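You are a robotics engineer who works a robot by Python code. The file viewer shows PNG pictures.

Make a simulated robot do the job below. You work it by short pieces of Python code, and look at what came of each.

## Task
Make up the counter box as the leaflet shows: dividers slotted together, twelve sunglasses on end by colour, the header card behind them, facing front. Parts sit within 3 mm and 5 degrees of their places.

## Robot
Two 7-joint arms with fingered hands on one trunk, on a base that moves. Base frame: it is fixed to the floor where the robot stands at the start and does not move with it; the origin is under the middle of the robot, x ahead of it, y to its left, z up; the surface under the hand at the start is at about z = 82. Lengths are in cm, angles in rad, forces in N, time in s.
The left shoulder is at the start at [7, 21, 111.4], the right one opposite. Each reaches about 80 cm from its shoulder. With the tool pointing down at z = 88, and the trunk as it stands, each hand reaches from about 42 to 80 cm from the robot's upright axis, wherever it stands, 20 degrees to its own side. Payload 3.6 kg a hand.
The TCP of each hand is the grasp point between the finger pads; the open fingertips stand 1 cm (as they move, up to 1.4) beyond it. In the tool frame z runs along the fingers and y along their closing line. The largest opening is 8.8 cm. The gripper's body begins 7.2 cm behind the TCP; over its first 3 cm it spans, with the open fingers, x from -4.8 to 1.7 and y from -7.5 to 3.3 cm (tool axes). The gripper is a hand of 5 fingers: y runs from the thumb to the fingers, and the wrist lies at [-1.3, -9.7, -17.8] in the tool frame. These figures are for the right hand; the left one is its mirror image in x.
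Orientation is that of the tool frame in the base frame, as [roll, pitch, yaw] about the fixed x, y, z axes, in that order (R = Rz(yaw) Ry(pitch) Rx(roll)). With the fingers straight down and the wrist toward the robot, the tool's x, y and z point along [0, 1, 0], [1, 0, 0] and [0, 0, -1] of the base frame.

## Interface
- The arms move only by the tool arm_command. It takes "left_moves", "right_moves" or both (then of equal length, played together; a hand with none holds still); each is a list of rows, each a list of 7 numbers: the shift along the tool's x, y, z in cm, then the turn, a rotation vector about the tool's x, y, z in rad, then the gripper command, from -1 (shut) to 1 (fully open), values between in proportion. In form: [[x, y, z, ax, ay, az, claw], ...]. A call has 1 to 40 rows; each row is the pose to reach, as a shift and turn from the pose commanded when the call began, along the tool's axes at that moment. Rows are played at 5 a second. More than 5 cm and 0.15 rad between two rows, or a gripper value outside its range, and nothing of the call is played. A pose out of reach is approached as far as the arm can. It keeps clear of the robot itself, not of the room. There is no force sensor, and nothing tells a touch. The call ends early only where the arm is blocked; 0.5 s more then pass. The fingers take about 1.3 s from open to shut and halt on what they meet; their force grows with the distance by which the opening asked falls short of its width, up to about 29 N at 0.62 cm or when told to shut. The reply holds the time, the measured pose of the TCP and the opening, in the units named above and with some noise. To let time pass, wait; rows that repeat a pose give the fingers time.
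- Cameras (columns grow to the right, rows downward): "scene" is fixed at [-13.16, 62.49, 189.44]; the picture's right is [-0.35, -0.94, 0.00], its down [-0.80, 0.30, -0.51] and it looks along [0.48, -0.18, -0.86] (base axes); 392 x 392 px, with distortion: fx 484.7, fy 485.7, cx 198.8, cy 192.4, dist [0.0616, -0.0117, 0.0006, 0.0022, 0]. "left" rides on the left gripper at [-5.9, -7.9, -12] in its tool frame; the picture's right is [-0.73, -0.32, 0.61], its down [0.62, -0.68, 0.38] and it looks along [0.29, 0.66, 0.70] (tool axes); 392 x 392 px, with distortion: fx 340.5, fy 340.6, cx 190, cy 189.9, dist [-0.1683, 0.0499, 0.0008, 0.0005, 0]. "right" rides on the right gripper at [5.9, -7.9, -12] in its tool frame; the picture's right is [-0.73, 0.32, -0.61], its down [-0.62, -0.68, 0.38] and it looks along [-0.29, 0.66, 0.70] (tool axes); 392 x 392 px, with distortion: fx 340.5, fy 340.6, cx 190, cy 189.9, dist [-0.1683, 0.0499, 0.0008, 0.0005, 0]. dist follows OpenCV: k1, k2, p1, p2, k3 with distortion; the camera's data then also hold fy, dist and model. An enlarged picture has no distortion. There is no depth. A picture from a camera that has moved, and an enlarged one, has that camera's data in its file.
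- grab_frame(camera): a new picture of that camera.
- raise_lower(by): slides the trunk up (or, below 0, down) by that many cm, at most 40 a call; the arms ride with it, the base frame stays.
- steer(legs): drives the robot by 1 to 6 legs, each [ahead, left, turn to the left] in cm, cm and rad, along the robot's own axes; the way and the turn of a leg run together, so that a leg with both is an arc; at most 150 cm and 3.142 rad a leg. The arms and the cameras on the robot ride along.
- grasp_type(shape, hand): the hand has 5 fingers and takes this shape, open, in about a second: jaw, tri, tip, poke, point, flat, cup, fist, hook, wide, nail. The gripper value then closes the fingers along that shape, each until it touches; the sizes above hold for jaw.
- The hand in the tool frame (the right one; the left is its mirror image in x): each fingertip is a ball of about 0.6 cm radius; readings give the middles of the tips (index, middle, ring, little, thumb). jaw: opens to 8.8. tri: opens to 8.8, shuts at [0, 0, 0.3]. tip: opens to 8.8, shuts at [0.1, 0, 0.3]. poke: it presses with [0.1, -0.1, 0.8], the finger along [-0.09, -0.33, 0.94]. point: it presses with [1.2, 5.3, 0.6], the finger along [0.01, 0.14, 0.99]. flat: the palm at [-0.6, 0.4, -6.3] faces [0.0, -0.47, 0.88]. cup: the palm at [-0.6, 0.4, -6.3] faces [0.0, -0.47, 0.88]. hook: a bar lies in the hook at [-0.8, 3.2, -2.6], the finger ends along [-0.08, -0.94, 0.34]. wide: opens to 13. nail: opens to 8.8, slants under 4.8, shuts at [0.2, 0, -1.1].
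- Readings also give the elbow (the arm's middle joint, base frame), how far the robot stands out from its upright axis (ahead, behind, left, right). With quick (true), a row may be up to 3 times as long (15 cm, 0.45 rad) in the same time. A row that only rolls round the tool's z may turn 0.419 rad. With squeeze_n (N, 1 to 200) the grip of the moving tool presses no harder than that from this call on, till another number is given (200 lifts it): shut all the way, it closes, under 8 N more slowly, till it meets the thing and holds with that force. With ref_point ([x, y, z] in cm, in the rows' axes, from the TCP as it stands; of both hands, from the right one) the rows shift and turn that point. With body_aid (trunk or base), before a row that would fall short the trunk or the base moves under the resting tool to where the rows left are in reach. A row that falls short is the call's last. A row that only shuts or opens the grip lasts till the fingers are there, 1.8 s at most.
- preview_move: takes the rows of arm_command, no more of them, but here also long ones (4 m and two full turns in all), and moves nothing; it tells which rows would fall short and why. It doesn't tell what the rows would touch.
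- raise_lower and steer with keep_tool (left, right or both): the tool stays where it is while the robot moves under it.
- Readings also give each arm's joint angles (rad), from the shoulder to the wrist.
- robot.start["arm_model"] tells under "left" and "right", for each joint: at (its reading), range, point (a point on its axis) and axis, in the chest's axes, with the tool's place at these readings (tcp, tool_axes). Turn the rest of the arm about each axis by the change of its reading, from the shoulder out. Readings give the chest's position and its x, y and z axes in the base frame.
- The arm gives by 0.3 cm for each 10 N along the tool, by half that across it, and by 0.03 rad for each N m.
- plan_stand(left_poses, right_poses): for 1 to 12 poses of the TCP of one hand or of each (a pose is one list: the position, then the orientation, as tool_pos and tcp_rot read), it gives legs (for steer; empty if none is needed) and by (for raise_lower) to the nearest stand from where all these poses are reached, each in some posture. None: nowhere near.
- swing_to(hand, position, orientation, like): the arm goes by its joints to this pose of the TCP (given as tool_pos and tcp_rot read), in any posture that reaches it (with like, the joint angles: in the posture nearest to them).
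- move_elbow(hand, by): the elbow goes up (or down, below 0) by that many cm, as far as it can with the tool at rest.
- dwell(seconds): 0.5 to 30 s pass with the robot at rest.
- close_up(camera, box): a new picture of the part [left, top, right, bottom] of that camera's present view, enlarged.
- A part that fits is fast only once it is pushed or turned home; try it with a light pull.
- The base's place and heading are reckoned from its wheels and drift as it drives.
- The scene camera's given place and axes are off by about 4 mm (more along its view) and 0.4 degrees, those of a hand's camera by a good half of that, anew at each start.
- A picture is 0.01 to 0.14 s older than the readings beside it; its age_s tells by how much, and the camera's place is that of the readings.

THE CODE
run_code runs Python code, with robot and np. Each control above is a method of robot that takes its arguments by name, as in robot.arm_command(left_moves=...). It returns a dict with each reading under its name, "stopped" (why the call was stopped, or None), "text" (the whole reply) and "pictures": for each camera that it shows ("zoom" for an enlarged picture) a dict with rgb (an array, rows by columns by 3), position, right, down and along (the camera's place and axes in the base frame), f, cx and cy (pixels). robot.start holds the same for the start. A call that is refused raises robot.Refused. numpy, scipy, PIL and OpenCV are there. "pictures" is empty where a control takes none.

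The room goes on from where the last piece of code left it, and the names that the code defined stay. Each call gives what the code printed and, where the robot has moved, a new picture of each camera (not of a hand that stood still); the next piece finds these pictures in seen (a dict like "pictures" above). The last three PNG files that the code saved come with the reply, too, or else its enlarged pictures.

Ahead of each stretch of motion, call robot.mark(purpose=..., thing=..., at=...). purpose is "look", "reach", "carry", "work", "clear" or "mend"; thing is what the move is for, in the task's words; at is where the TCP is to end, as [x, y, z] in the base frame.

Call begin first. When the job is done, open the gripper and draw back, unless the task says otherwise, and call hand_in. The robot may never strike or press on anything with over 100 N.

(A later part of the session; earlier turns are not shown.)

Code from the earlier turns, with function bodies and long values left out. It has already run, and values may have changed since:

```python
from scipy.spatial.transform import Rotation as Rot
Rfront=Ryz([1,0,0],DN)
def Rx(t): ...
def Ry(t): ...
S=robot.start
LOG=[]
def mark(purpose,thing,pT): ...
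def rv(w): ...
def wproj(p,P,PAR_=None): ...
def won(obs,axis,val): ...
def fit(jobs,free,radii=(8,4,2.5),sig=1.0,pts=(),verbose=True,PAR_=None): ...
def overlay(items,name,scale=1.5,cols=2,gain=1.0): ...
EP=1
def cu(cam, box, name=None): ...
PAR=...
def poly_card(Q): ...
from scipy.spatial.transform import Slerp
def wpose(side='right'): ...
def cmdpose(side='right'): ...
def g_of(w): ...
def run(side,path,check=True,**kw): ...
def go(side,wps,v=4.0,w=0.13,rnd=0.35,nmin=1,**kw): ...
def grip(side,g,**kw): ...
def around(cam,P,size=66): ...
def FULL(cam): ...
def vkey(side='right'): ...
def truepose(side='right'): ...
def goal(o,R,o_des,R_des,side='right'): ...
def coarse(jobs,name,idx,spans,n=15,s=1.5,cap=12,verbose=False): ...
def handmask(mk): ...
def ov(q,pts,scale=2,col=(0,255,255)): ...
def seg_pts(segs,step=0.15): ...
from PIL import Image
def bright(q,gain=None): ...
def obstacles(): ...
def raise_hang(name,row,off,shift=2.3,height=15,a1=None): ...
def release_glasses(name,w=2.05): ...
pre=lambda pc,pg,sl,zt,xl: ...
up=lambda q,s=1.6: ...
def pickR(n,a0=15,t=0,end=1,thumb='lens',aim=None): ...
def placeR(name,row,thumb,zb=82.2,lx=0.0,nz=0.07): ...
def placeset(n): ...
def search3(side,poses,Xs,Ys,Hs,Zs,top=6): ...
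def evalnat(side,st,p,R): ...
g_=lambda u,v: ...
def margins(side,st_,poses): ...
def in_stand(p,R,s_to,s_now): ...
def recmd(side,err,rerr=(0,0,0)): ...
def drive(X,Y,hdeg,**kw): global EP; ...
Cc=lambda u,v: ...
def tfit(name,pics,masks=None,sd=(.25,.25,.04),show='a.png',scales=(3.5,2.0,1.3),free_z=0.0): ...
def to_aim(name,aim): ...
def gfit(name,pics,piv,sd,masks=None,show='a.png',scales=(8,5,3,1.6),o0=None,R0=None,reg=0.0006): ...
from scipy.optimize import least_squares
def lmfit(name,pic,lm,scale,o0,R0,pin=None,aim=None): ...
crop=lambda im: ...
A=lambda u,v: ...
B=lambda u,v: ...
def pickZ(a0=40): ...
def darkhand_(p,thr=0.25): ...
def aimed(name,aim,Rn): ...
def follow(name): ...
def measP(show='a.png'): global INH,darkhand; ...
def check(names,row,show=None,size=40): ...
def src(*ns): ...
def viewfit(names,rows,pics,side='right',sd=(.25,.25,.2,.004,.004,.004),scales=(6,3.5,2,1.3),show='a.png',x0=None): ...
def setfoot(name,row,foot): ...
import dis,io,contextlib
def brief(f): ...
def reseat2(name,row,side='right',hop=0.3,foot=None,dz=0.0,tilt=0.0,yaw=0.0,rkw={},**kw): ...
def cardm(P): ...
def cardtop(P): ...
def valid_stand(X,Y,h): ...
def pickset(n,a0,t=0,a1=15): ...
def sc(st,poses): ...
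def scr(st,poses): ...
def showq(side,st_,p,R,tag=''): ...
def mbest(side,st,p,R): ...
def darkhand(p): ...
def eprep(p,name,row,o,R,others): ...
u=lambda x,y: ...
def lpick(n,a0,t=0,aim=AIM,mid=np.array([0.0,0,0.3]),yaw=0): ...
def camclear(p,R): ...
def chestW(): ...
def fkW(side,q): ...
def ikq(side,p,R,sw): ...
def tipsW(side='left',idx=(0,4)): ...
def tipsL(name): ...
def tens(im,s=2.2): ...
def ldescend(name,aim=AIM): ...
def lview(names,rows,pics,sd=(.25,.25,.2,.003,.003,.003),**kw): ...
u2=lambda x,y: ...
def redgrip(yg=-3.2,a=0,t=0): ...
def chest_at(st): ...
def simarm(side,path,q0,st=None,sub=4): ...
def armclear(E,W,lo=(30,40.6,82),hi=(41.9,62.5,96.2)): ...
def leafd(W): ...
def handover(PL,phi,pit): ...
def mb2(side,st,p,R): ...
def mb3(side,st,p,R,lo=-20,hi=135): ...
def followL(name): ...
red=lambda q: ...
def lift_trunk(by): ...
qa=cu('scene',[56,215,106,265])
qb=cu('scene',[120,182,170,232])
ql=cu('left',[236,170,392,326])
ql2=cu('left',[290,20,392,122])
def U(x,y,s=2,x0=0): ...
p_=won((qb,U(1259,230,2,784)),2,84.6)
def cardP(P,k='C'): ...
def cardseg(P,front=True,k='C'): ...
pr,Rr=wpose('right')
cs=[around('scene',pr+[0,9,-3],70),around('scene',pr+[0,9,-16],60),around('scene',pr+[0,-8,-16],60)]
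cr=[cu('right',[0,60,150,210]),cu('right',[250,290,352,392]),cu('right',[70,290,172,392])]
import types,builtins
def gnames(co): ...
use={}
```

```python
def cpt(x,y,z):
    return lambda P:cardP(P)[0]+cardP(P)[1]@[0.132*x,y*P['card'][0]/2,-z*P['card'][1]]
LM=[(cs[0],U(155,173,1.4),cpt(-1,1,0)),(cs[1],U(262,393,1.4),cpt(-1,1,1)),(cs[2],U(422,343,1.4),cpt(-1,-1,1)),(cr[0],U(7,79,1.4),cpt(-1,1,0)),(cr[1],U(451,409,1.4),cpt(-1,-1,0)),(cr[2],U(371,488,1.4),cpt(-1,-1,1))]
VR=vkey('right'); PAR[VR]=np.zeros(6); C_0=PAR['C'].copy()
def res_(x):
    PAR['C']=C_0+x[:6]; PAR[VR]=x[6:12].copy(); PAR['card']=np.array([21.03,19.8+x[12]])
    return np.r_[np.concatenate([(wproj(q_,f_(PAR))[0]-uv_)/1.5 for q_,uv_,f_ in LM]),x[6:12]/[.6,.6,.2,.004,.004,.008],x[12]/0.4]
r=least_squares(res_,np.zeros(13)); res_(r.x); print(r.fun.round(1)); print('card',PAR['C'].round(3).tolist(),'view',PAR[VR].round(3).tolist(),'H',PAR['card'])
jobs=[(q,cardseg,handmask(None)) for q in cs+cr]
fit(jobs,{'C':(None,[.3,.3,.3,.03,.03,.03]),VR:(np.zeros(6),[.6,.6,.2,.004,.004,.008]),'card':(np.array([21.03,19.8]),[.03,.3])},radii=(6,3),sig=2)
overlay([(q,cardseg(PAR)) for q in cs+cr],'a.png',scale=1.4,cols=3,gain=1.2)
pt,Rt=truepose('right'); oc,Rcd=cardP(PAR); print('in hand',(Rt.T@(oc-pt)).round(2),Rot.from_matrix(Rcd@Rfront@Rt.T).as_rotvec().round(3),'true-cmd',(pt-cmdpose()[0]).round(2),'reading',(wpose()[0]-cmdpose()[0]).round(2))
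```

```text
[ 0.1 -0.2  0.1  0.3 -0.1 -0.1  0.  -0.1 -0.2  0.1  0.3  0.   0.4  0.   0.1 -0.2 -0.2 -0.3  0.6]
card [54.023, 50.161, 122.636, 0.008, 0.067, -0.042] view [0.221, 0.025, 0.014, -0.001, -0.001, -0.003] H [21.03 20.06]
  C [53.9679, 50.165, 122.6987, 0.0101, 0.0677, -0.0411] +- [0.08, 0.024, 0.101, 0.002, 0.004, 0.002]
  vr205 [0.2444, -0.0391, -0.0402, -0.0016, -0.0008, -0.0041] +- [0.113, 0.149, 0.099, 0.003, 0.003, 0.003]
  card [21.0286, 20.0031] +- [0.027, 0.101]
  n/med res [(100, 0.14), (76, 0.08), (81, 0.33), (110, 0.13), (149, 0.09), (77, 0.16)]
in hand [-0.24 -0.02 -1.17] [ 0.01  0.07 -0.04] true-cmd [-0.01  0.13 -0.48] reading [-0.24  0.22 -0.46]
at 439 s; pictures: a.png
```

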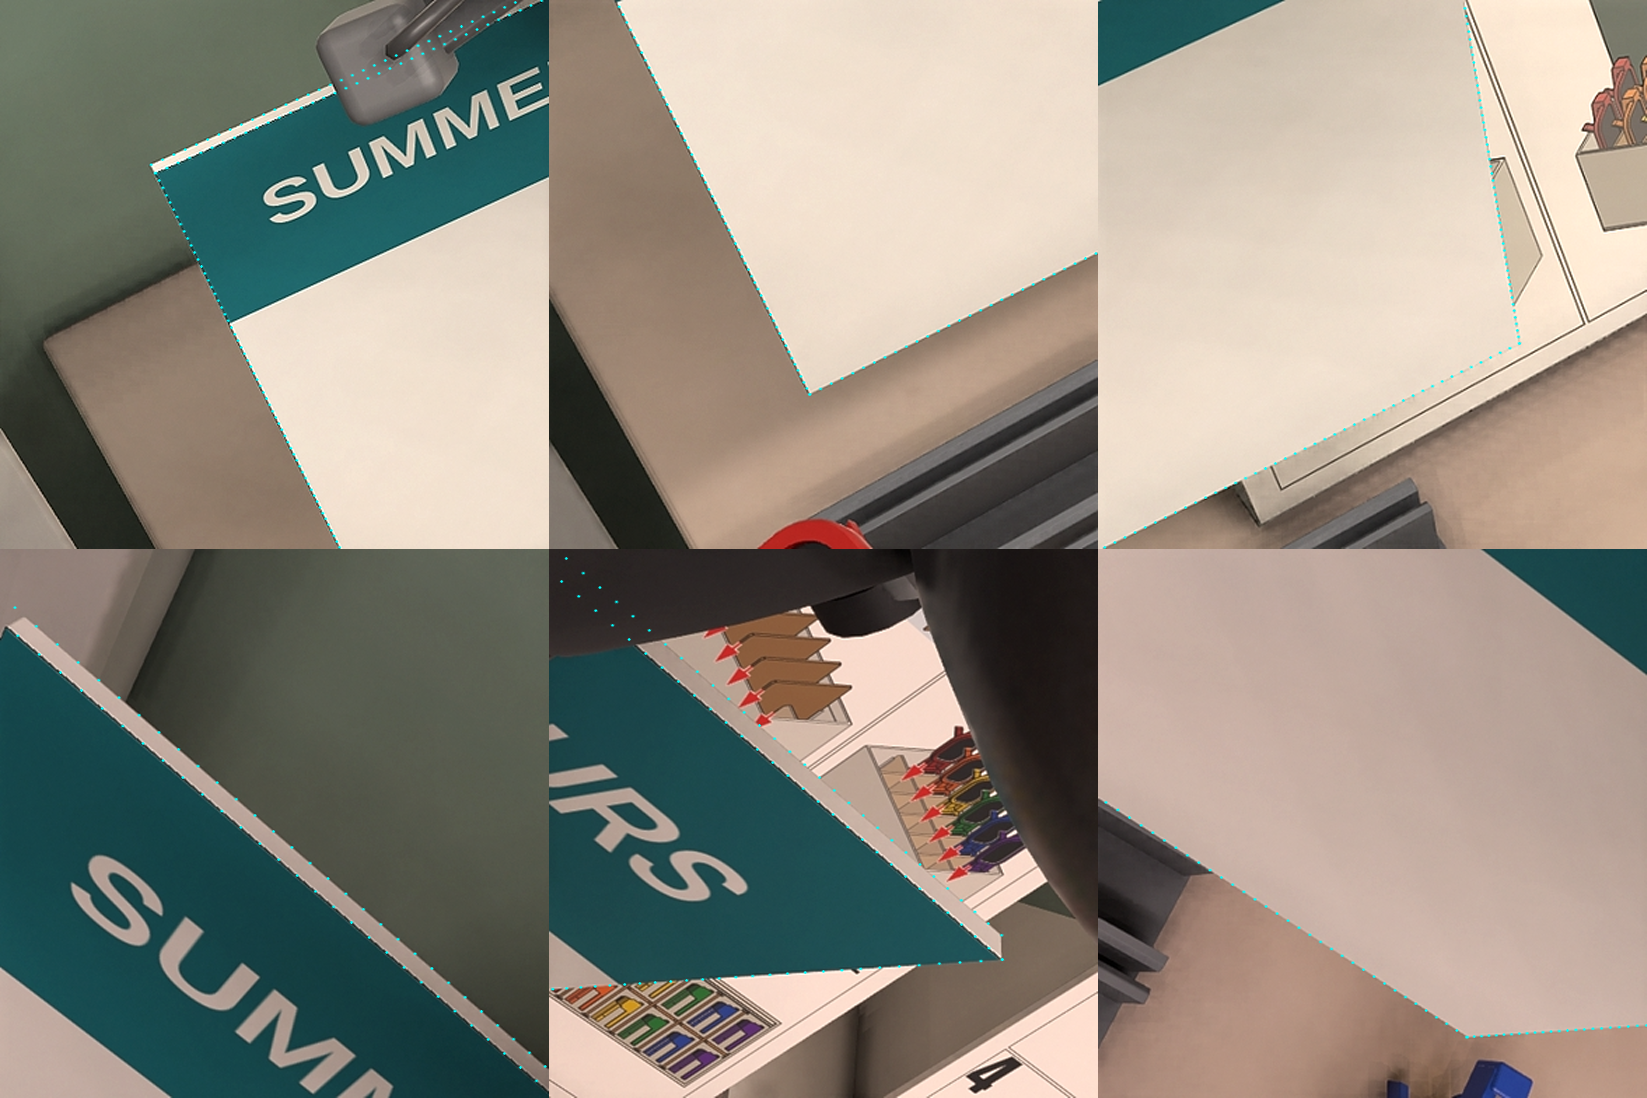

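```python
PAR['card']=np.array([21.03,19.95]); PAR['d%d'%EP][:3]+=[0.2,-0.1,-0.02]; PAR[VR][:3]-=[0.2,-0.1,-0.02]
pt,Rt=truepose('right'); INHC=(Rt.T@(oc-pt),Rt.T@Rcd); VOFF=PAR[VR].copy()
pg,Rg_=goal(oc,Rcd,np.array([60.05,51.5,105.2]),np.eye(3)); pc,Rc,_=cmdpose()
mark('carry','header card',pg-[0,0,3]); go('right',[(pg+[-0.8,-0.2,4.5],Rg_,None),(pg,Rg_,None)],v=[3.0,1.4],w=0.06)
def cardmeas(pics_s,boxes_r,extra=(),show='a.png',vsd=(.2,.2,.15,.003,.003,.003)):
    VR=vkey('right'); PAR[VR]=VOFF.copy(); pt,Rt=truepose('right'); PAR['C']=np.r_[pt+Rt@INHC[0],Rot.from_matrix(Rt@INHC[1]).as_rotvec()]; C_0=PAR['C'].copy()
    cr=[cu('right',b) for b in boxes_r]
    jr=[(q,cardseg,handmask(None)) for q in cr]; js=[(q,cardseg,None) for q in pics_s]
    coarse(js,'C',(0,1,4),(.4,.4,.02),n=17,s=2); PAR[VR][:3]+=PAR['C'][:3]-C_0[:3]
    fit(js+jr+list(extra),{'C':(None,[.3,.3,.15,.02,.03,.02]),VR:(VOFF,list(vsd))},radii=(10,6,3),sig=2)
    oc,Rcd=cardP(PAR); print('  bottom corners',cpt(0,1,1)(PAR).round(2),cpt(0,-1,1)(PAR).round(2),'top',oc.round(2)); return pics_s+cr
RB_=([0,60,150,210],[250,290,352,392],[70,290,172,392],[0,270,102,372])
qs=cardmeas([around('scene',[60,60,101],56),around('scene',[60,59,86],44),around('scene',[60,43,86],44)],RB_)
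def railseg(zt=84.6): return np.array([[[x,39.8,zt],[x,63.2,zt]] for x in (59.4,59.62,60.3,60.52)])
overlay([(q,np.concatenate([cardseg(PAR),railseg()])) for q in qs[1:3]+qs[5:7]],'a.png',scale=2,cols=2,gain=1.3)
```

```text
t 441.5 rows 10 at [60.21, 51.42, 104.03] err [-0.15, -0.08, -0.46] rot [-0.008, -0.004, -0.001] w 0.00 q [1.44, 0.32, -1.73, 1.2, 0.85, -0.94, 1.13]
  C [59.8449, 51.3729, 105.272, 0.0255, 0.0017, 0.0181] +- [0.073, 0.017, 0.102, 0.002, 0.001, 0.002]
  vr206 [-0.0043, 0.4016, -0.118, 0.0055, 0.0006, -0.0068] +- [0.084, 0.127, 0.091, 0.002, 0.002, 0.002]
  n/med res [(116, 1.11), (69, 0.56), (45, 0.25), (76, 1.15), (83, 0.87), (44, 1.4), (38, 1.22)]
  bottom corners [59.62 62.39 85.6 ] [60.   41.37 85.06] top [ 59.84  51.37 105.27]
at 442 s; pictures: scene, right, a.png
```

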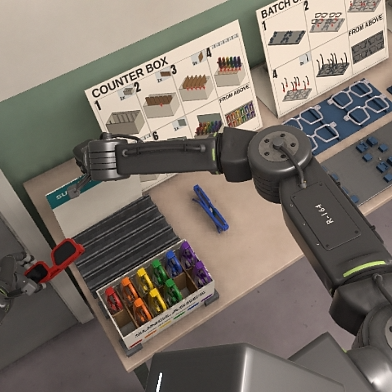

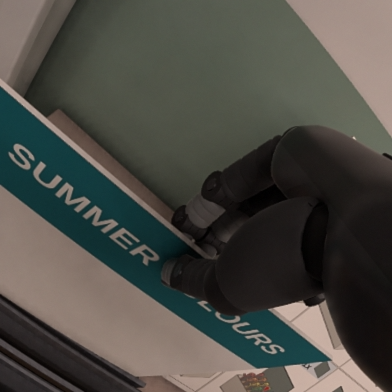

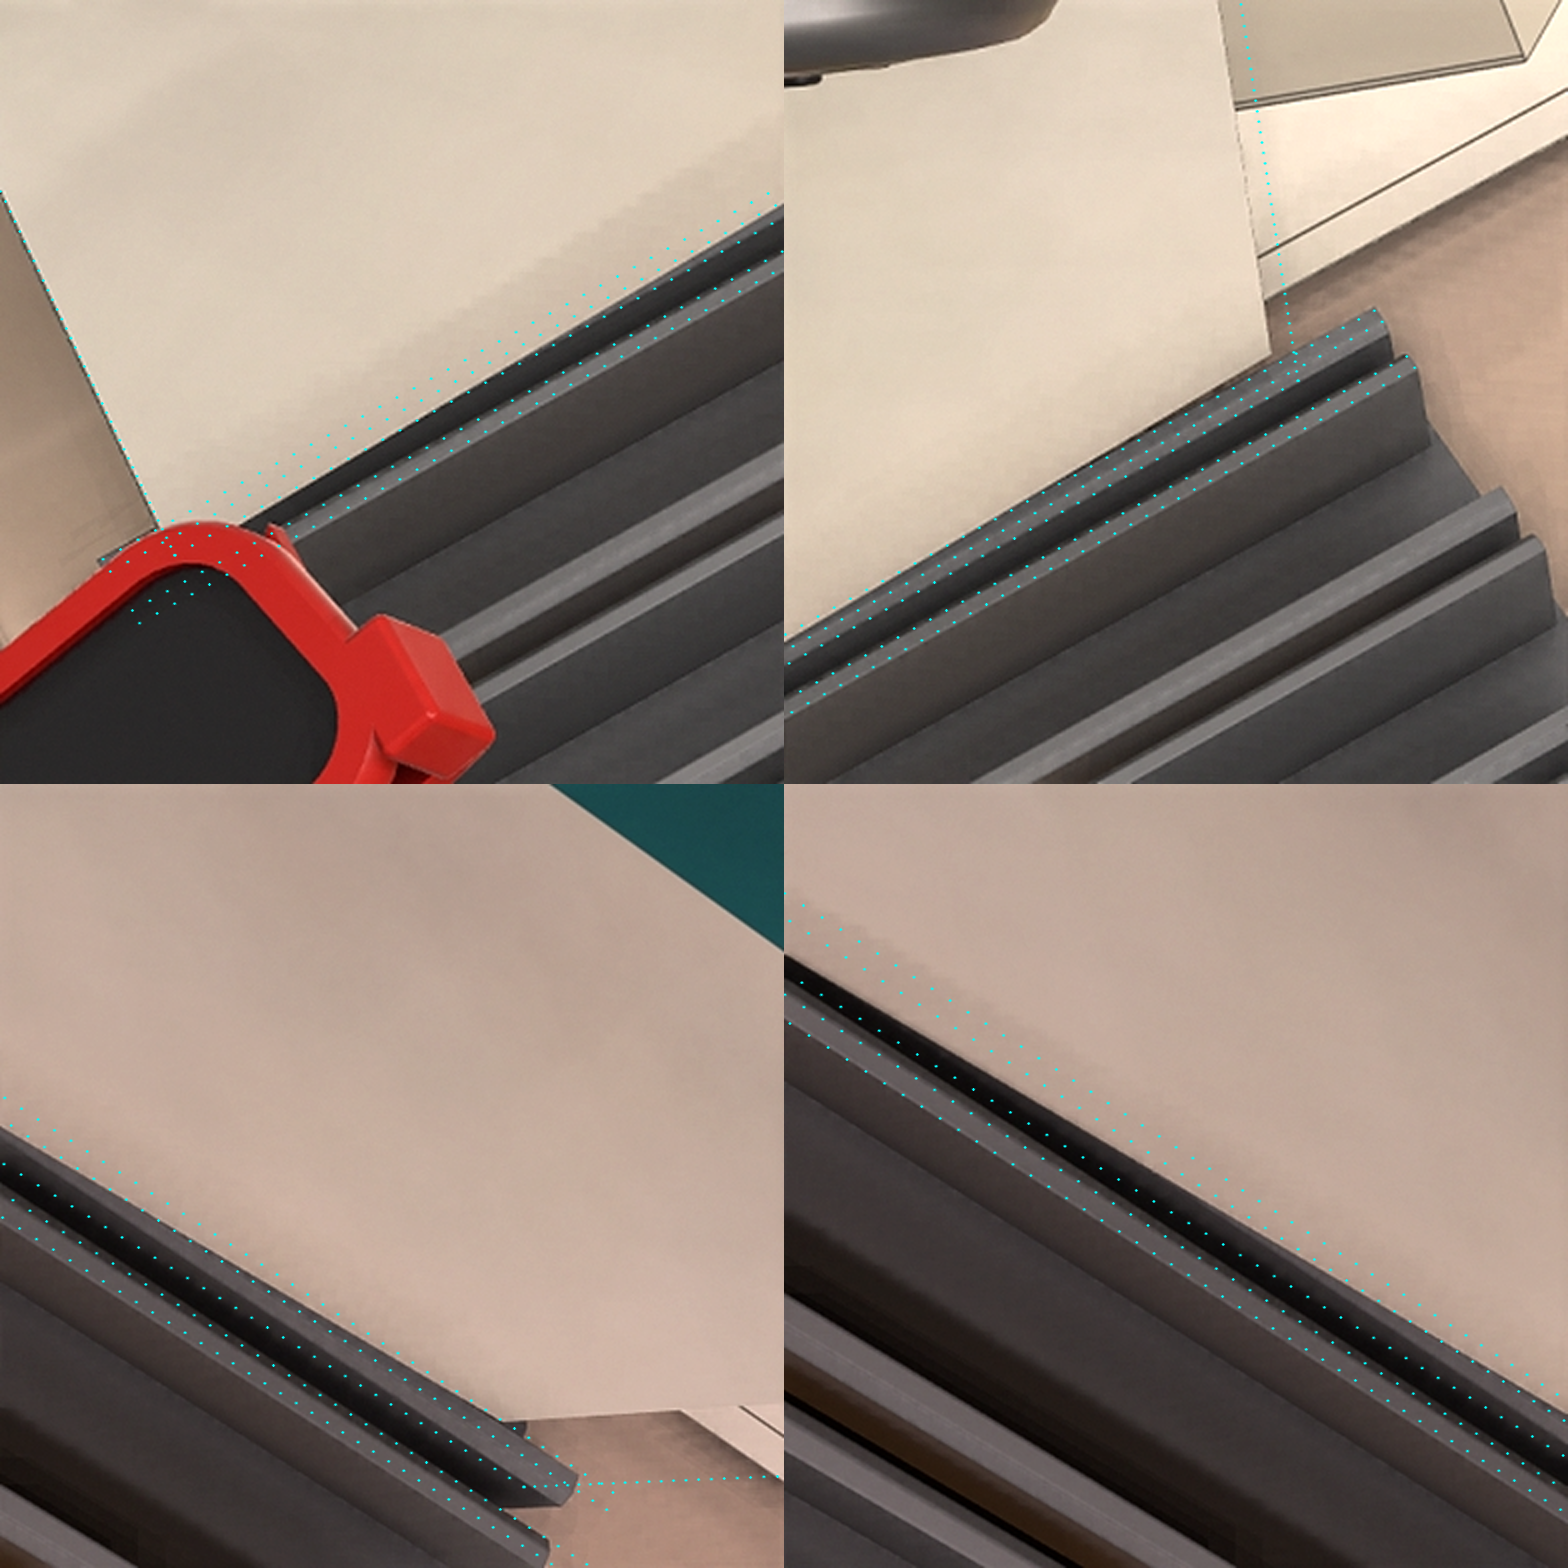

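```python
ql=cu('left',[250,60,392,202])
Image.fromarray(np.vstack([np.hstack([up(bright(q),1.4) for q in qs[:3]]),np.hstack([up(bright(q),1.4) for q in qs[3:6]])])).save('a.png'); print(S['right_fingertips']); Image.fromarray(up(FULL('left'),2)).save('b.png')
```

```text
[[0.78, 0.4, 0.38], [-0.73, 0.48, 0.44], [-2.15, -0.43, -5.39], [-3.09, -0.48, -5.91], [-0.01, -0.55, 0.16]]
at 442 s; pictures: a.png, b.png
```

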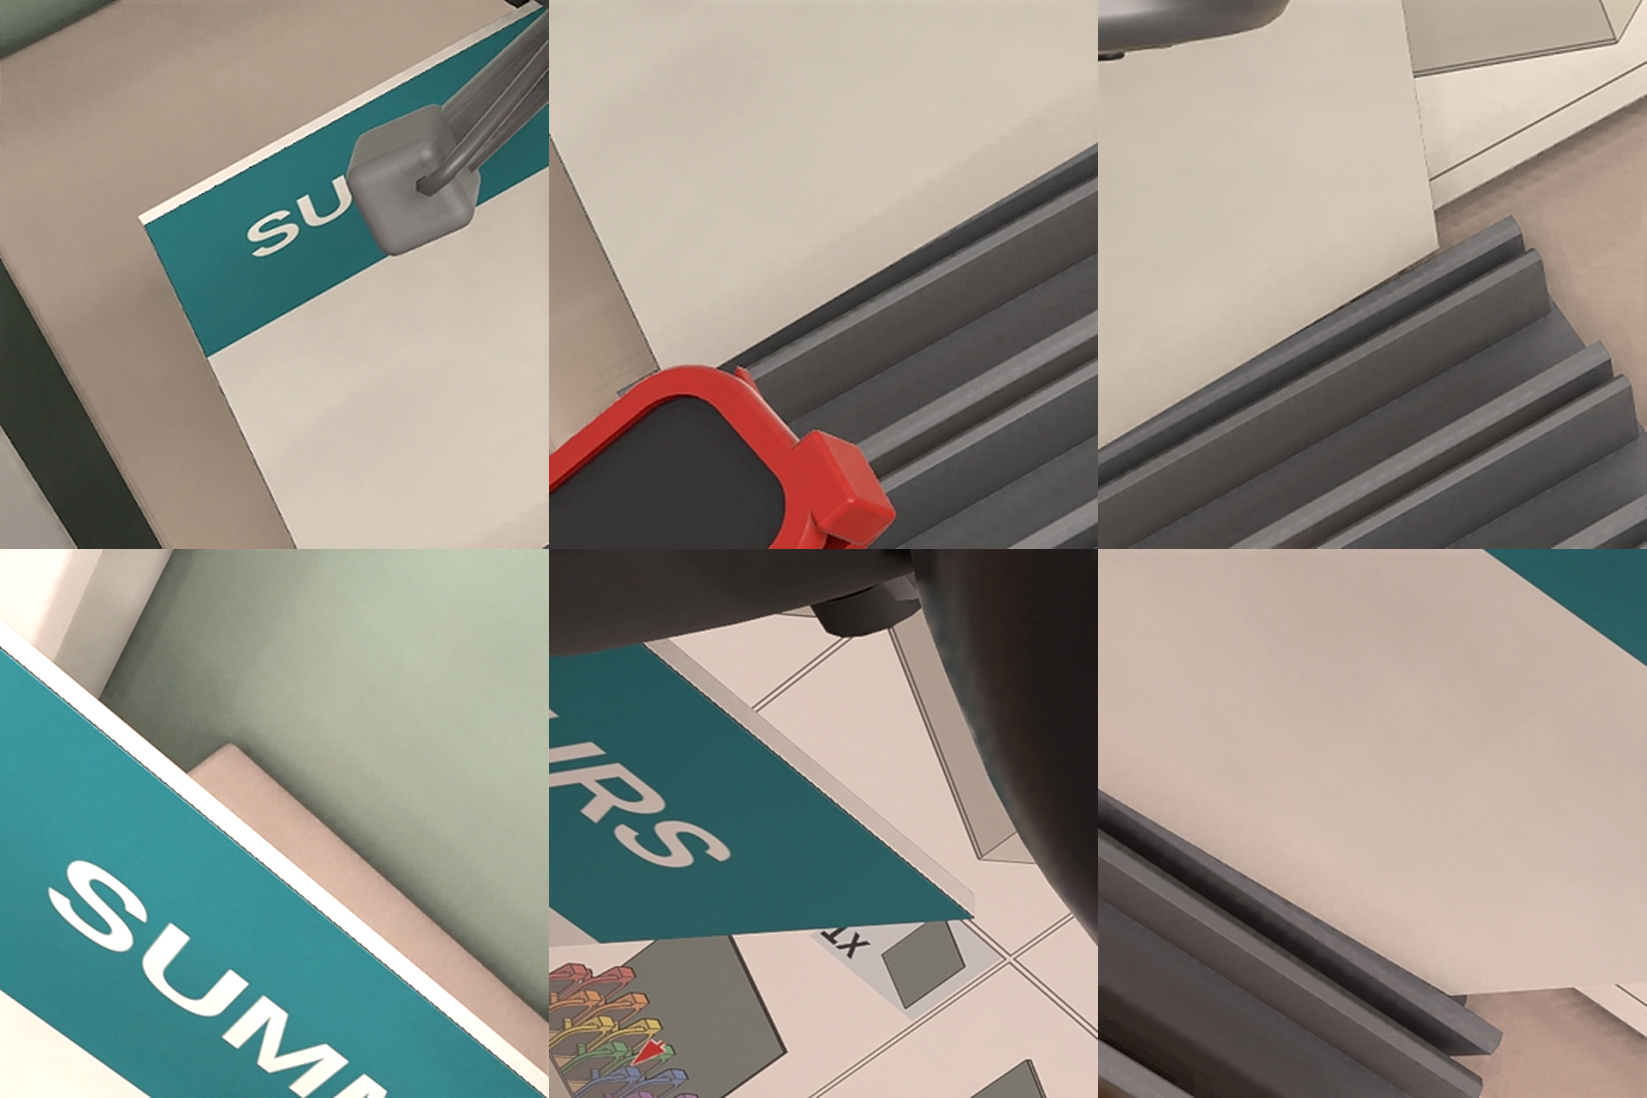

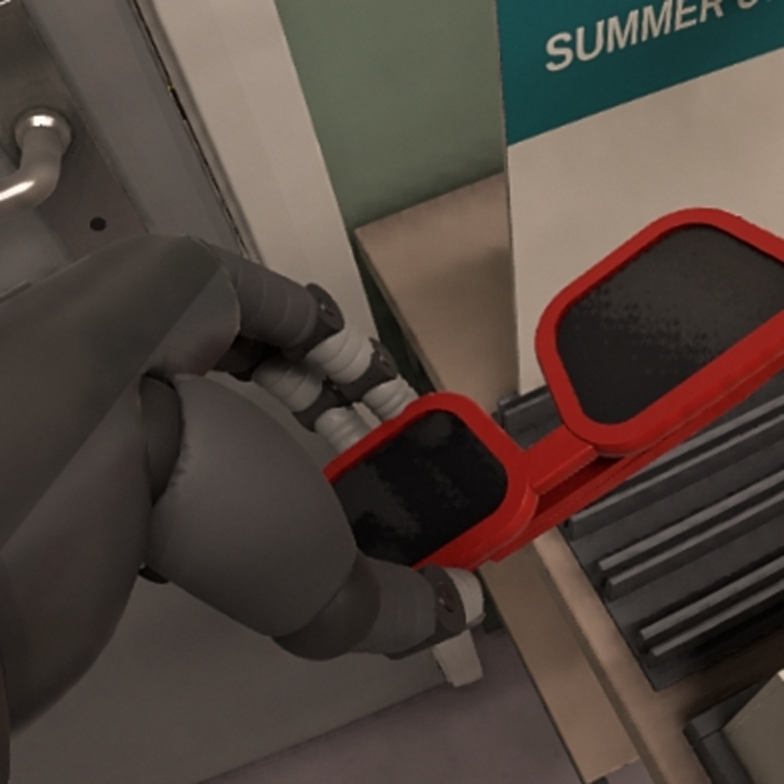

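```python
def solveC(LM,extra=()):
    VR=vkey('right'); PAR[VR]=VOFF.copy(); C_0=PAR['C'].copy()
    def res_(x):
        PAR['C']=C_0+x[:6]; PAR[VR]=VOFF+x[6:12]
        return np.r_[np.concatenate([(wproj(q_,f_(PAR))[0]-uv_)/1.5 for q_,uv_,f_ in list(LM)+list(extra)]),x[6:12]/[.25,.25,.15,.003,.003,.004]]
    r=least_squares(res_,np.zeros(12)); res_(r.x); print('  res',r.fun.round(1)); print('  card',PAR['C'].round(3).tolist(),'view',r.x[6:].round(3).tolist()); print('  bottom corners',cpt(0,1,1)(PAR).round(2),cpt(0,-1,1)(PAR).round(2))
LM=[(qs[0],U(143,226,1.4),cpt(-1,1,0)),(qs[2],U(1439-1098,246,1.4),cpt(-1,-1,1)),(qs[4],U(974-549,918-549,1.4),cpt(-1,-1,0)),(qs[5],U(1449-1098,996-549,1.4),cpt(-1,-1,1))]
ex=[(qs[5],U(1503-1098,1032-549,1.4),lambda P:np.array([60.52,39.76,84.6]))]
solveC(LM,ex)
jr=[(q,cardseg,handmask(None)) for q in qs[3:]]; js=[(q,cardseg,None) for q in qs[:3]]
fit(js+jr,{'C':(None,[.3,.3,.15,.02,.03,.02]),vkey('right'):(PAR[vkey('right')].copy(),[.08,.08,.1,.002,.002,.002])},radii=(4,2.5),sig=2); print(cpt(0,1,1)(PAR).round(2),cpt(0,-1,1)(PAR).round(2))
overlay([(q,np.concatenate([cardseg(PAR),railseg()])) for q in qs[1:3]+qs[5:7]],'a.png',scale=2,cols=2,gain=1.3)
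```

```text
res [-0.1  0.1  0.7  0.5  0.2 -0.  -0.1 -0.6 -0.2  0.6 -0.6  0.3  0.6  0.2  0.1 -0.2]
  card [60.056, 51.4, 105.288, 0.027, -0.001, 0.048] view [-0.138, 0.071, 0.089, 0.001, 0.0, -0.001]
  bottom corners [59.55 62.43 85.63] [60.57 41.44 85.06]
  C [60.1156, 51.3751, 105.2618, 0.0277, 0.0026, 0.0514] +- [0.042, 0.017, 0.06, 0.001, 0.001, 0.001]
  vr206 [-0.0923, 0.1675, 0.0533, -0.0024, 0.0012, -0.0012] +- [0.047, 0.055, 0.056, 0.001, 0.001, 0.001]
  n/med res [(120, 0.17), (71, 0.3), (67, 0.28), (105, 0.15), (140, 0.14), (74, 0.13), (65, 0.14)]
[59.51 62.42 85.61] [60.59 41.43 85.03]
at 442 s; pictures: a.png
```

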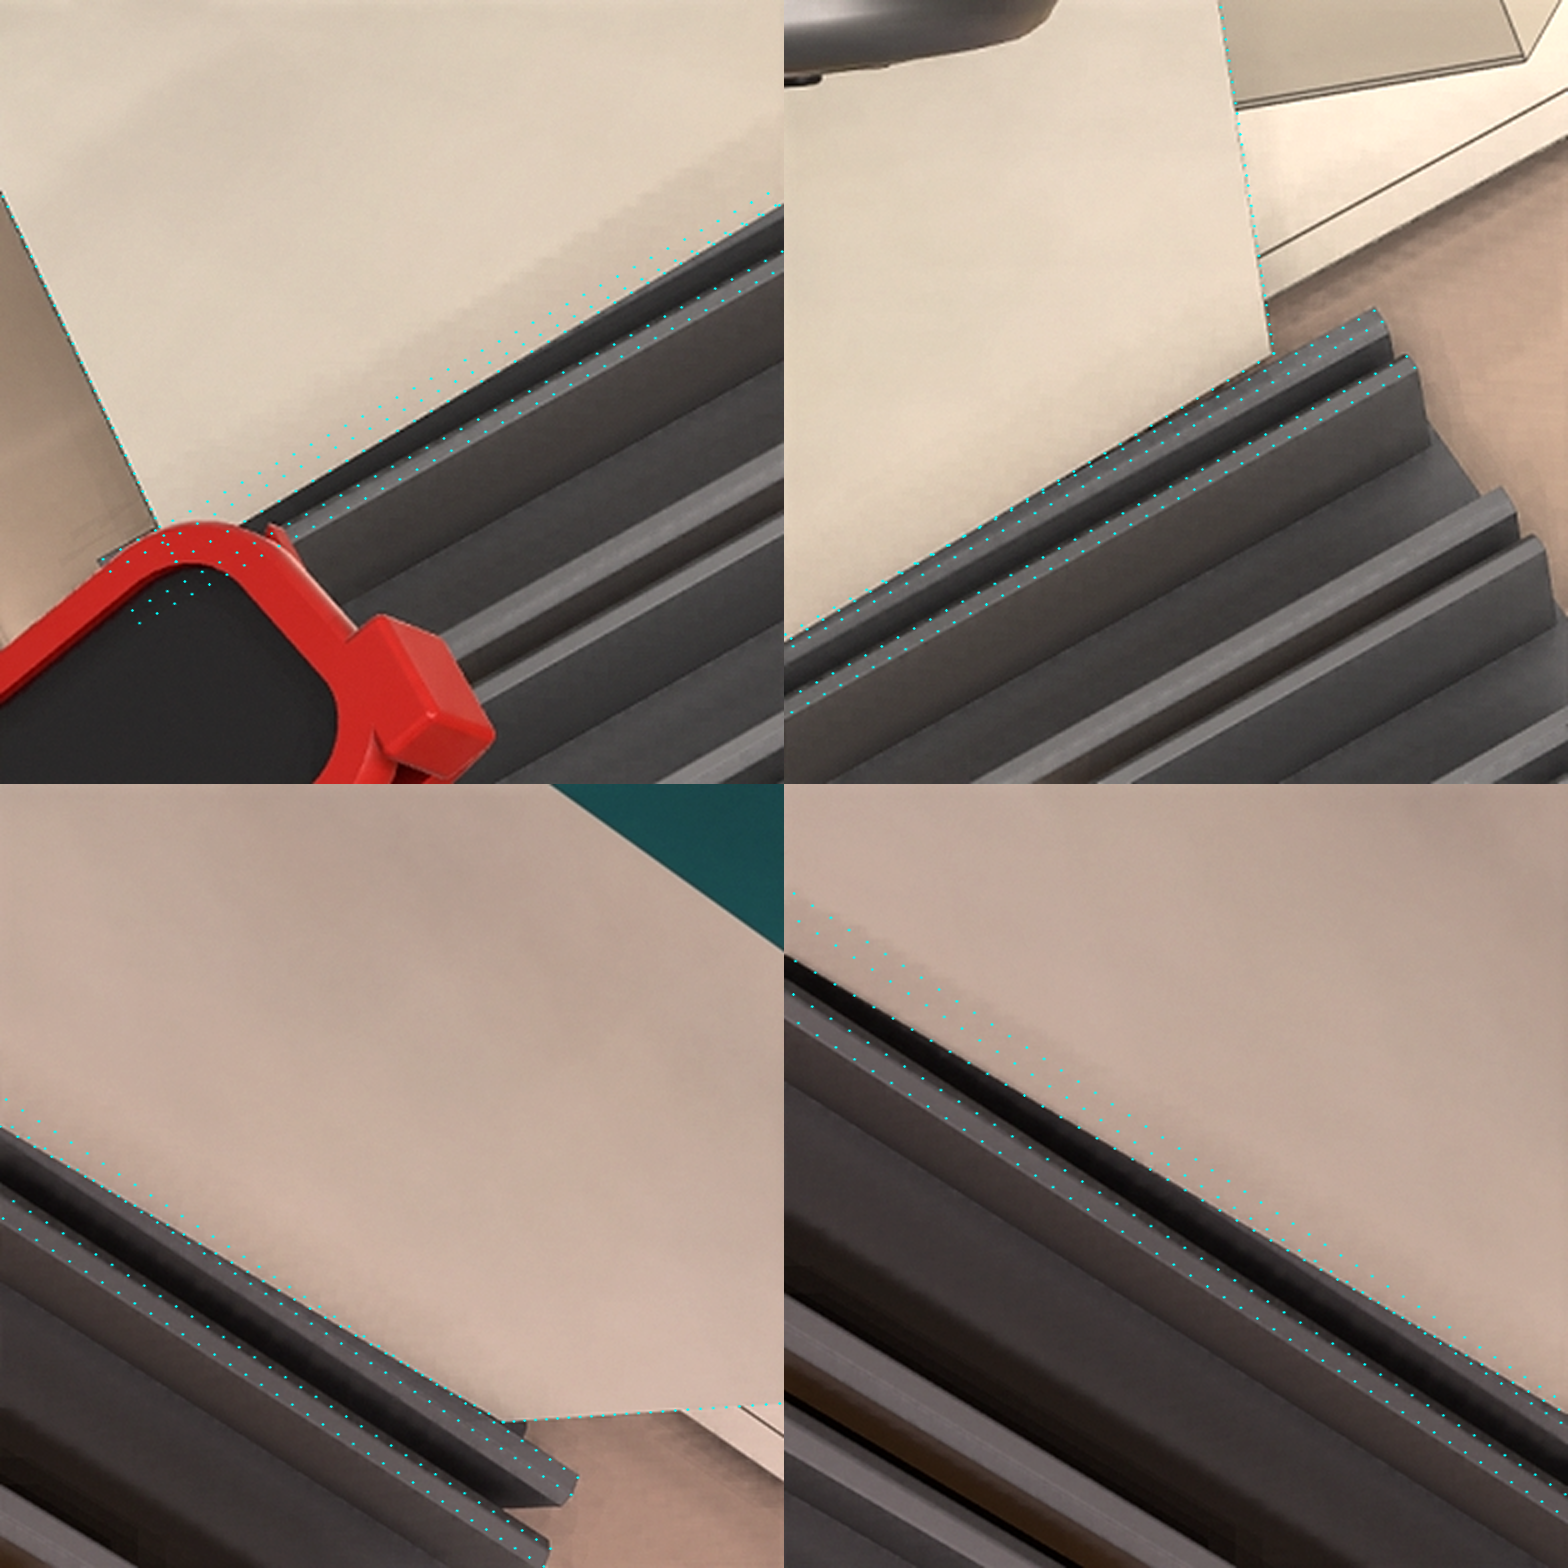

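```python
for s in LOG:
    if s['clock']>=373.5: print(s['clock'],np.array(s['right_fingertips'])[[0,1,4]].round(2).tolist(),s['right_width'])
```

```text
373.9 [[0.74, 0.46, 0.34], [-0.77, 0.47, 0.27], [0.01, -0.67, 0.31]] 0.0
376.7 [[0.8, 0.49, 0.33], [-0.71, 0.46, 0.32], [0.01, -0.67, 0.31]] 0.0
378.9 [[0.8, 0.49, 0.33], [-0.71, 0.46, 0.32], [0.01, -0.67, 0.31]] 0.0
381.2 [[0.8, 0.49, 0.33], [-0.77, 0.36, 0.32], [0.09, -0.6, 0.18]] 0.0
382.1 [[0.8, 0.49, 0.33], [-0.77, 0.36, 0.32], [0.09, -0.6, 0.18]] 0.0
386.8 [[0.67, 0.54, 0.27], [-0.91, 0.46, 0.45], [0.03, -0.62, 0.19]] 0.0
388.4 [[0.67, 0.54, 0.27], [-0.91, 0.46, 0.45], [0.03, -0.62, 0.19]] 0.0
390.7 [[0.67, 0.54, 0.27], [-0.57, 0.38, 0.32], [0.04, -0.58, 0.24]] 0.0
393.6 [[0.86, 0.57, 0.29], [-0.8, 0.38, 0.24], [0.04, -0.58, 0.24]] 0.0
395.9 [[0.86, 0.57, 0.29], [-0.8, 0.38, 0.24], [0.04, -0.58, 0.24]] 0.0
398.5 [[0.82, 0.55, 0.31], [-0.76, 0.36, 0.27], [0.04, -0.58, 0.24]] 0.0
399.8 [[0.82, 0.55, 0.31], [-0.76, 0.36, 0.27], [0.04, -0.58, 0.24]] 0.0
402.6 [[0.82, 0.55, 0.31], [-0.76, 0.36, 0.27], [0.04, -0.58, 0.24]] 0.0
404.4 [[0.82, 0.55, 0.31], [-0.76, 0.36, 0.27], [0.04, -0.54, 0.14]] 0.0
406.0 [[0.82, 0.55, 0.31], [-0.76, 0.36, 0.27], [0.04, -0.54, 0.14]] 0.0
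411.7 [[0.85, 0.45, 0.3], [-0.76, 0.36, 0.27], [-0.01, -0.62, 0.18]] 0.0
412.4 [[0.85, 0.45, 0.3], [-0.76, 0.36, 0.27], [-0.01, -0.62, 0.18]] 0.0
414.2 [[0.65, 0.47, 0.29], [-0.76, 0.36, 0.27], [-0.01, -0.62, 0.18]] 0.0
417.8 [[0.53, 0.53, 0.24], [-0.76, 0.36, 0.27], [-0.01, -0.62, 0.18]] 0.0
418.7 [[0.53, 0.53, 0.24], [-0.76, 0.36, 0.27], [-0.01, -0.62, 0.18]] 0.0
425.7 [[0.83, 0.46, 0.32], [-0.84, 0.4, 0.38], [-0.01, -0.62, 0.18]] 0.0
427.4 [[0.83, 0.46, 0.32], [-0.84, 0.4, 0.38], [-0.01, -0.62, 0.18]] 0.0
429.0 [[0.6, 0.48, 0.3], [-0.83, 0.37, 0.28], [-0.01, -0.62, 0.18]] 0.0
431.5 [[0.6, 0.48, 0.3], [-0.83, 0.37, 0.28], [-0.01, -0.62, 0.18]] 0.0
433.9 [[0.6, 0.48, 0.3], [-0.83, 0.37, 0.28], [-0.09, -0.59, 0.21]] 0.0
436.7 [[0.6, 0.48, 0.3], [-0.83, 0.37, 0.28], [-0.01, -0.55, 0.16]] 0.0
439.1 [[0.76, 0.52, 0.27], [-0.83, 0.37, 0.28], [-0.01, -0.55, 0.16]] 0.0
441.5 [[0.78, 0.4, 0.38], [-0.73, 0.48, 0.44], [-0.01, -0.55, 0.16]] 0.0
at 442 s; pictures: none, as the robot has not moved
```

```python
oc,Rcd=cardP(PAR); pt,Rt=truepose('right'); INHC=(Rt.T@(oc-pt),Rt.T@Rcd); VOFF=PAR[vkey('right')].copy()
p1,R1=goal(oc,Rcd,np.array([59.97,51.4,105.15]),Rx(0.02)); p2,R2=goal(oc,Rcd,np.array([59.97,51.45,103.95]),Rx(0.008)); pc,Rc,_=cmdpose(); print((p1-pc).round(2),Rot.from_matrix(R1@Rc.T).as_rotvec().round(3))
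run('right',[(p1,R1,-1),(p1*0.8+p2*0.2,R1,-1),(p1*0.4+p2*0.6,R1,-1),(p2,R2,-1)])
def cardlook(ps,boxes):
    PAR[vkey('right')]=VOFF.copy(); pt,Rt=truepose('right'); PAR['C']=np.r_[pt+Rt@INHC[0],Rot.from_matrix(Rt@INHC[1]).as_rotvec()]; return [around('scene',p_,s_) for p_,s_ in ps]+[cu('right',b) for b in boxes]
qs=cardlook([([60,59,86],44),([60,43,86],44)],RB_[2:]); print(cpt(0,1,1)(PAR).round(2),cpt(0,-1,1)(PAR).round(2),np.array(S['right_fingertips'])[[0,1,4]].tolist())
overlay([(q,np.concatenate([cardseg(PAR)])) for q in qs],'a.png',scale=1.8,cols=2,gain=1.3)
```

```text
[-0.13  0.02 -0.11] [-0.01 -0.   -0.05]
t 442.7 rows 4 at [60.1, 51.63, 102.83] err [-0.12, 0.07, -0.35] rot [-0.009, -0.007, 0.001] w 0.00 q [1.44, 0.3, -1.76, 1.18, 0.82, -0.96, 1.21]
[60.04 62.28 84.2 ] [60.07 41.25 84.04] [[0.78, 0.4, 0.38], [-0.73, 0.48, 0.44], [-0.01, -0.55, 0.16]]
at 443 s; pictures: scene, right, a.png
```

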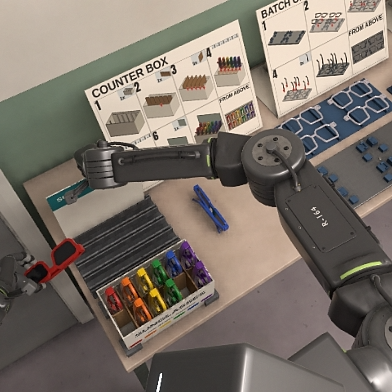

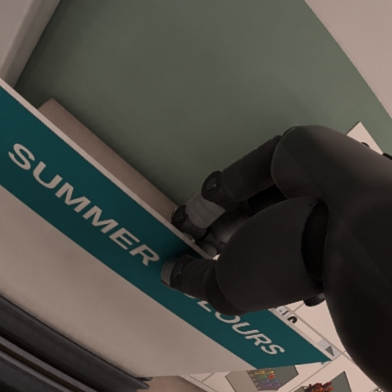

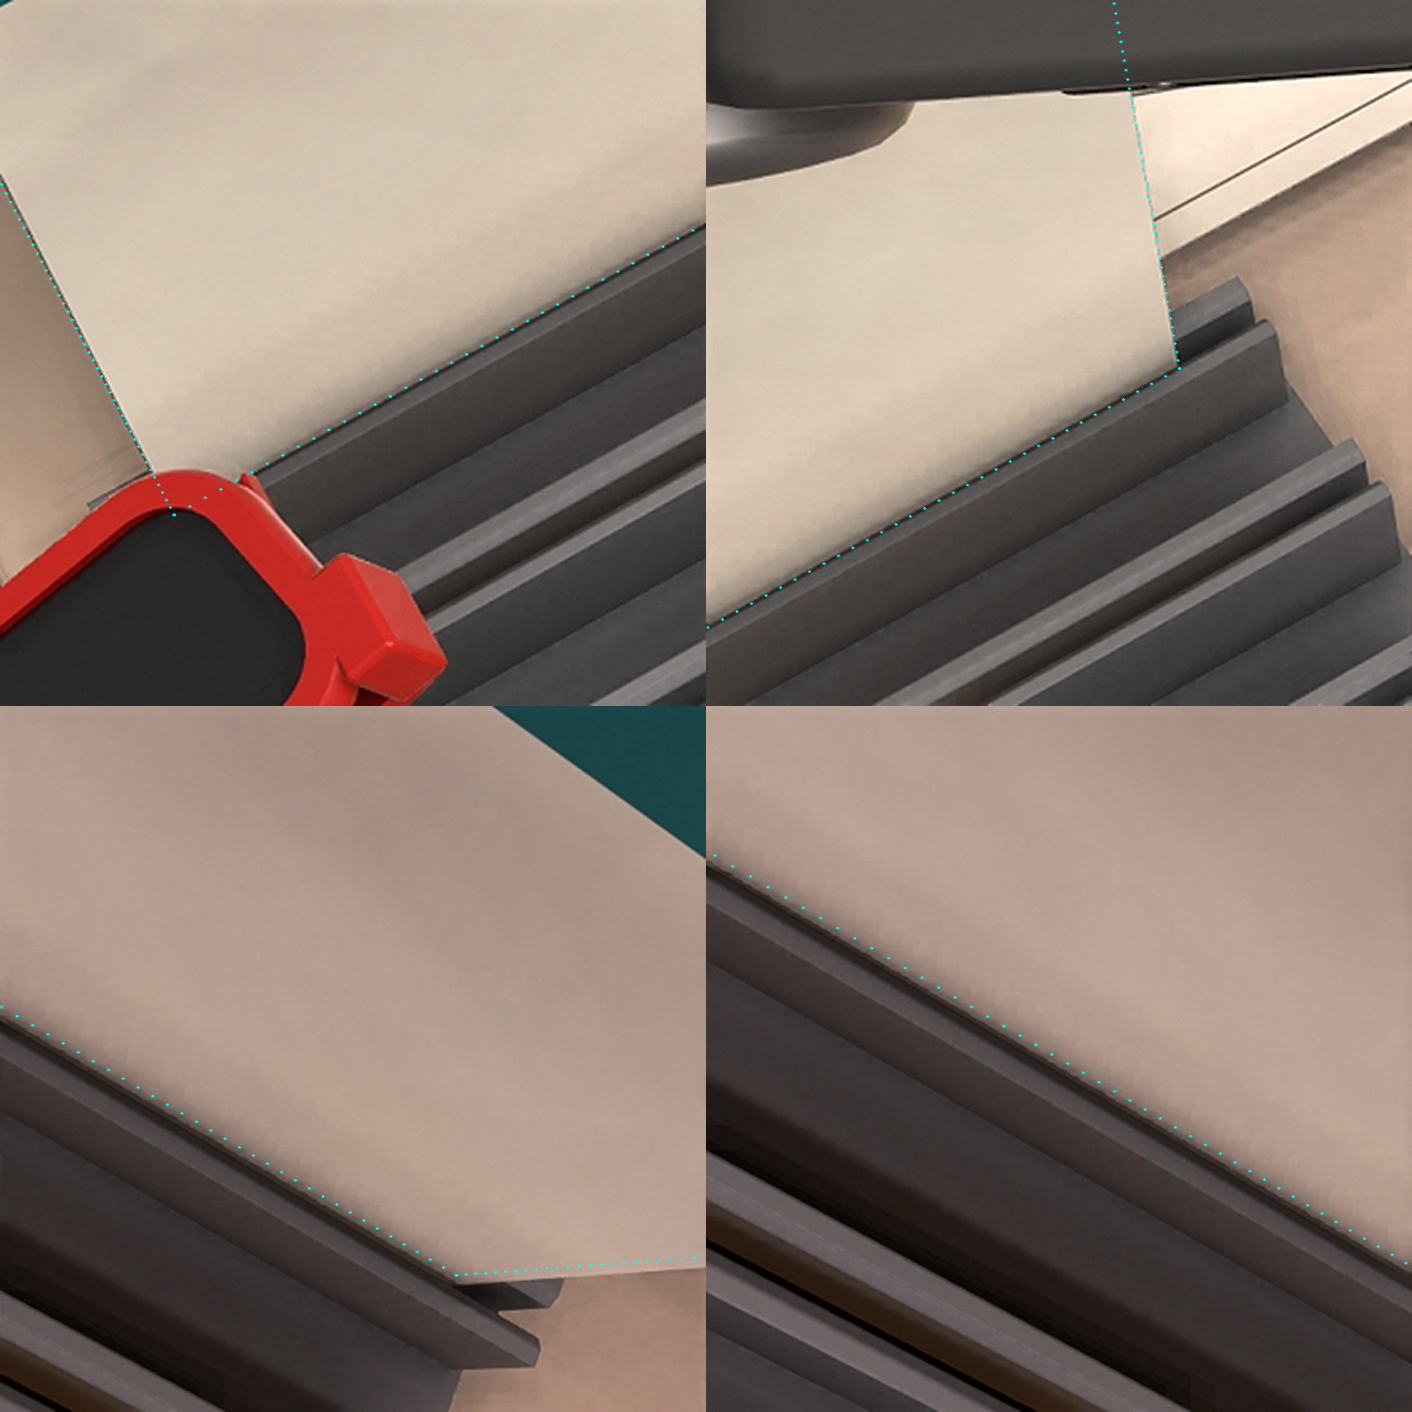

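```python
oc,Rcd=cardP(PAR); p3,R3=goal(oc,Rcd,np.array([60.55,51.5,102.2]),Ry(0.03)); pc,Rc,_=cmdpose(); print((p3-pc).round(2)); sl=Slerp([0,1],Rot.from_matrix([Rc,R3]))
run('right',[(pc+(p3-pc)*[f*f,f,f],sl(f*f).as_matrix(),-1) for f in (0.3,0.65,0.9,1.0)])
mark('clear','header card',p3+[0,0,4]); grip('right',g_of(2.4))
q=around('scene',[60.8,59,100],44); q2=around('scene',[60.3,43,88],60); Image.fromarray(np.hstack([ov(bright(p_),[seg_pts(cardtop(PAR),0.15)],2) for p_ in (q,q2)])).save('a.png')
```

```text
[ 0.52 -0.12 -1.87]
t 443.7 rows 4 at [60.67, 51.49, 100.93] err [-0.08, 0.05, -0.38] rot [-0.007, -0.006, 0.003] w 0.00 q [1.4, 0.25, -1.76, 1.08, 0.86, -0.94, 1.15]
t 445.5 rows 1 at [60.68, 51.5, 100.88] err [-0.06, 0.07, -0.43] rot [-0.007, -0.006, 0.001] w 2.47 q [1.4, 0.25, -1.76, 1.08, 0.86, -0.94, 1.15]
at 446 s; pictures: scene, right, a.png
```

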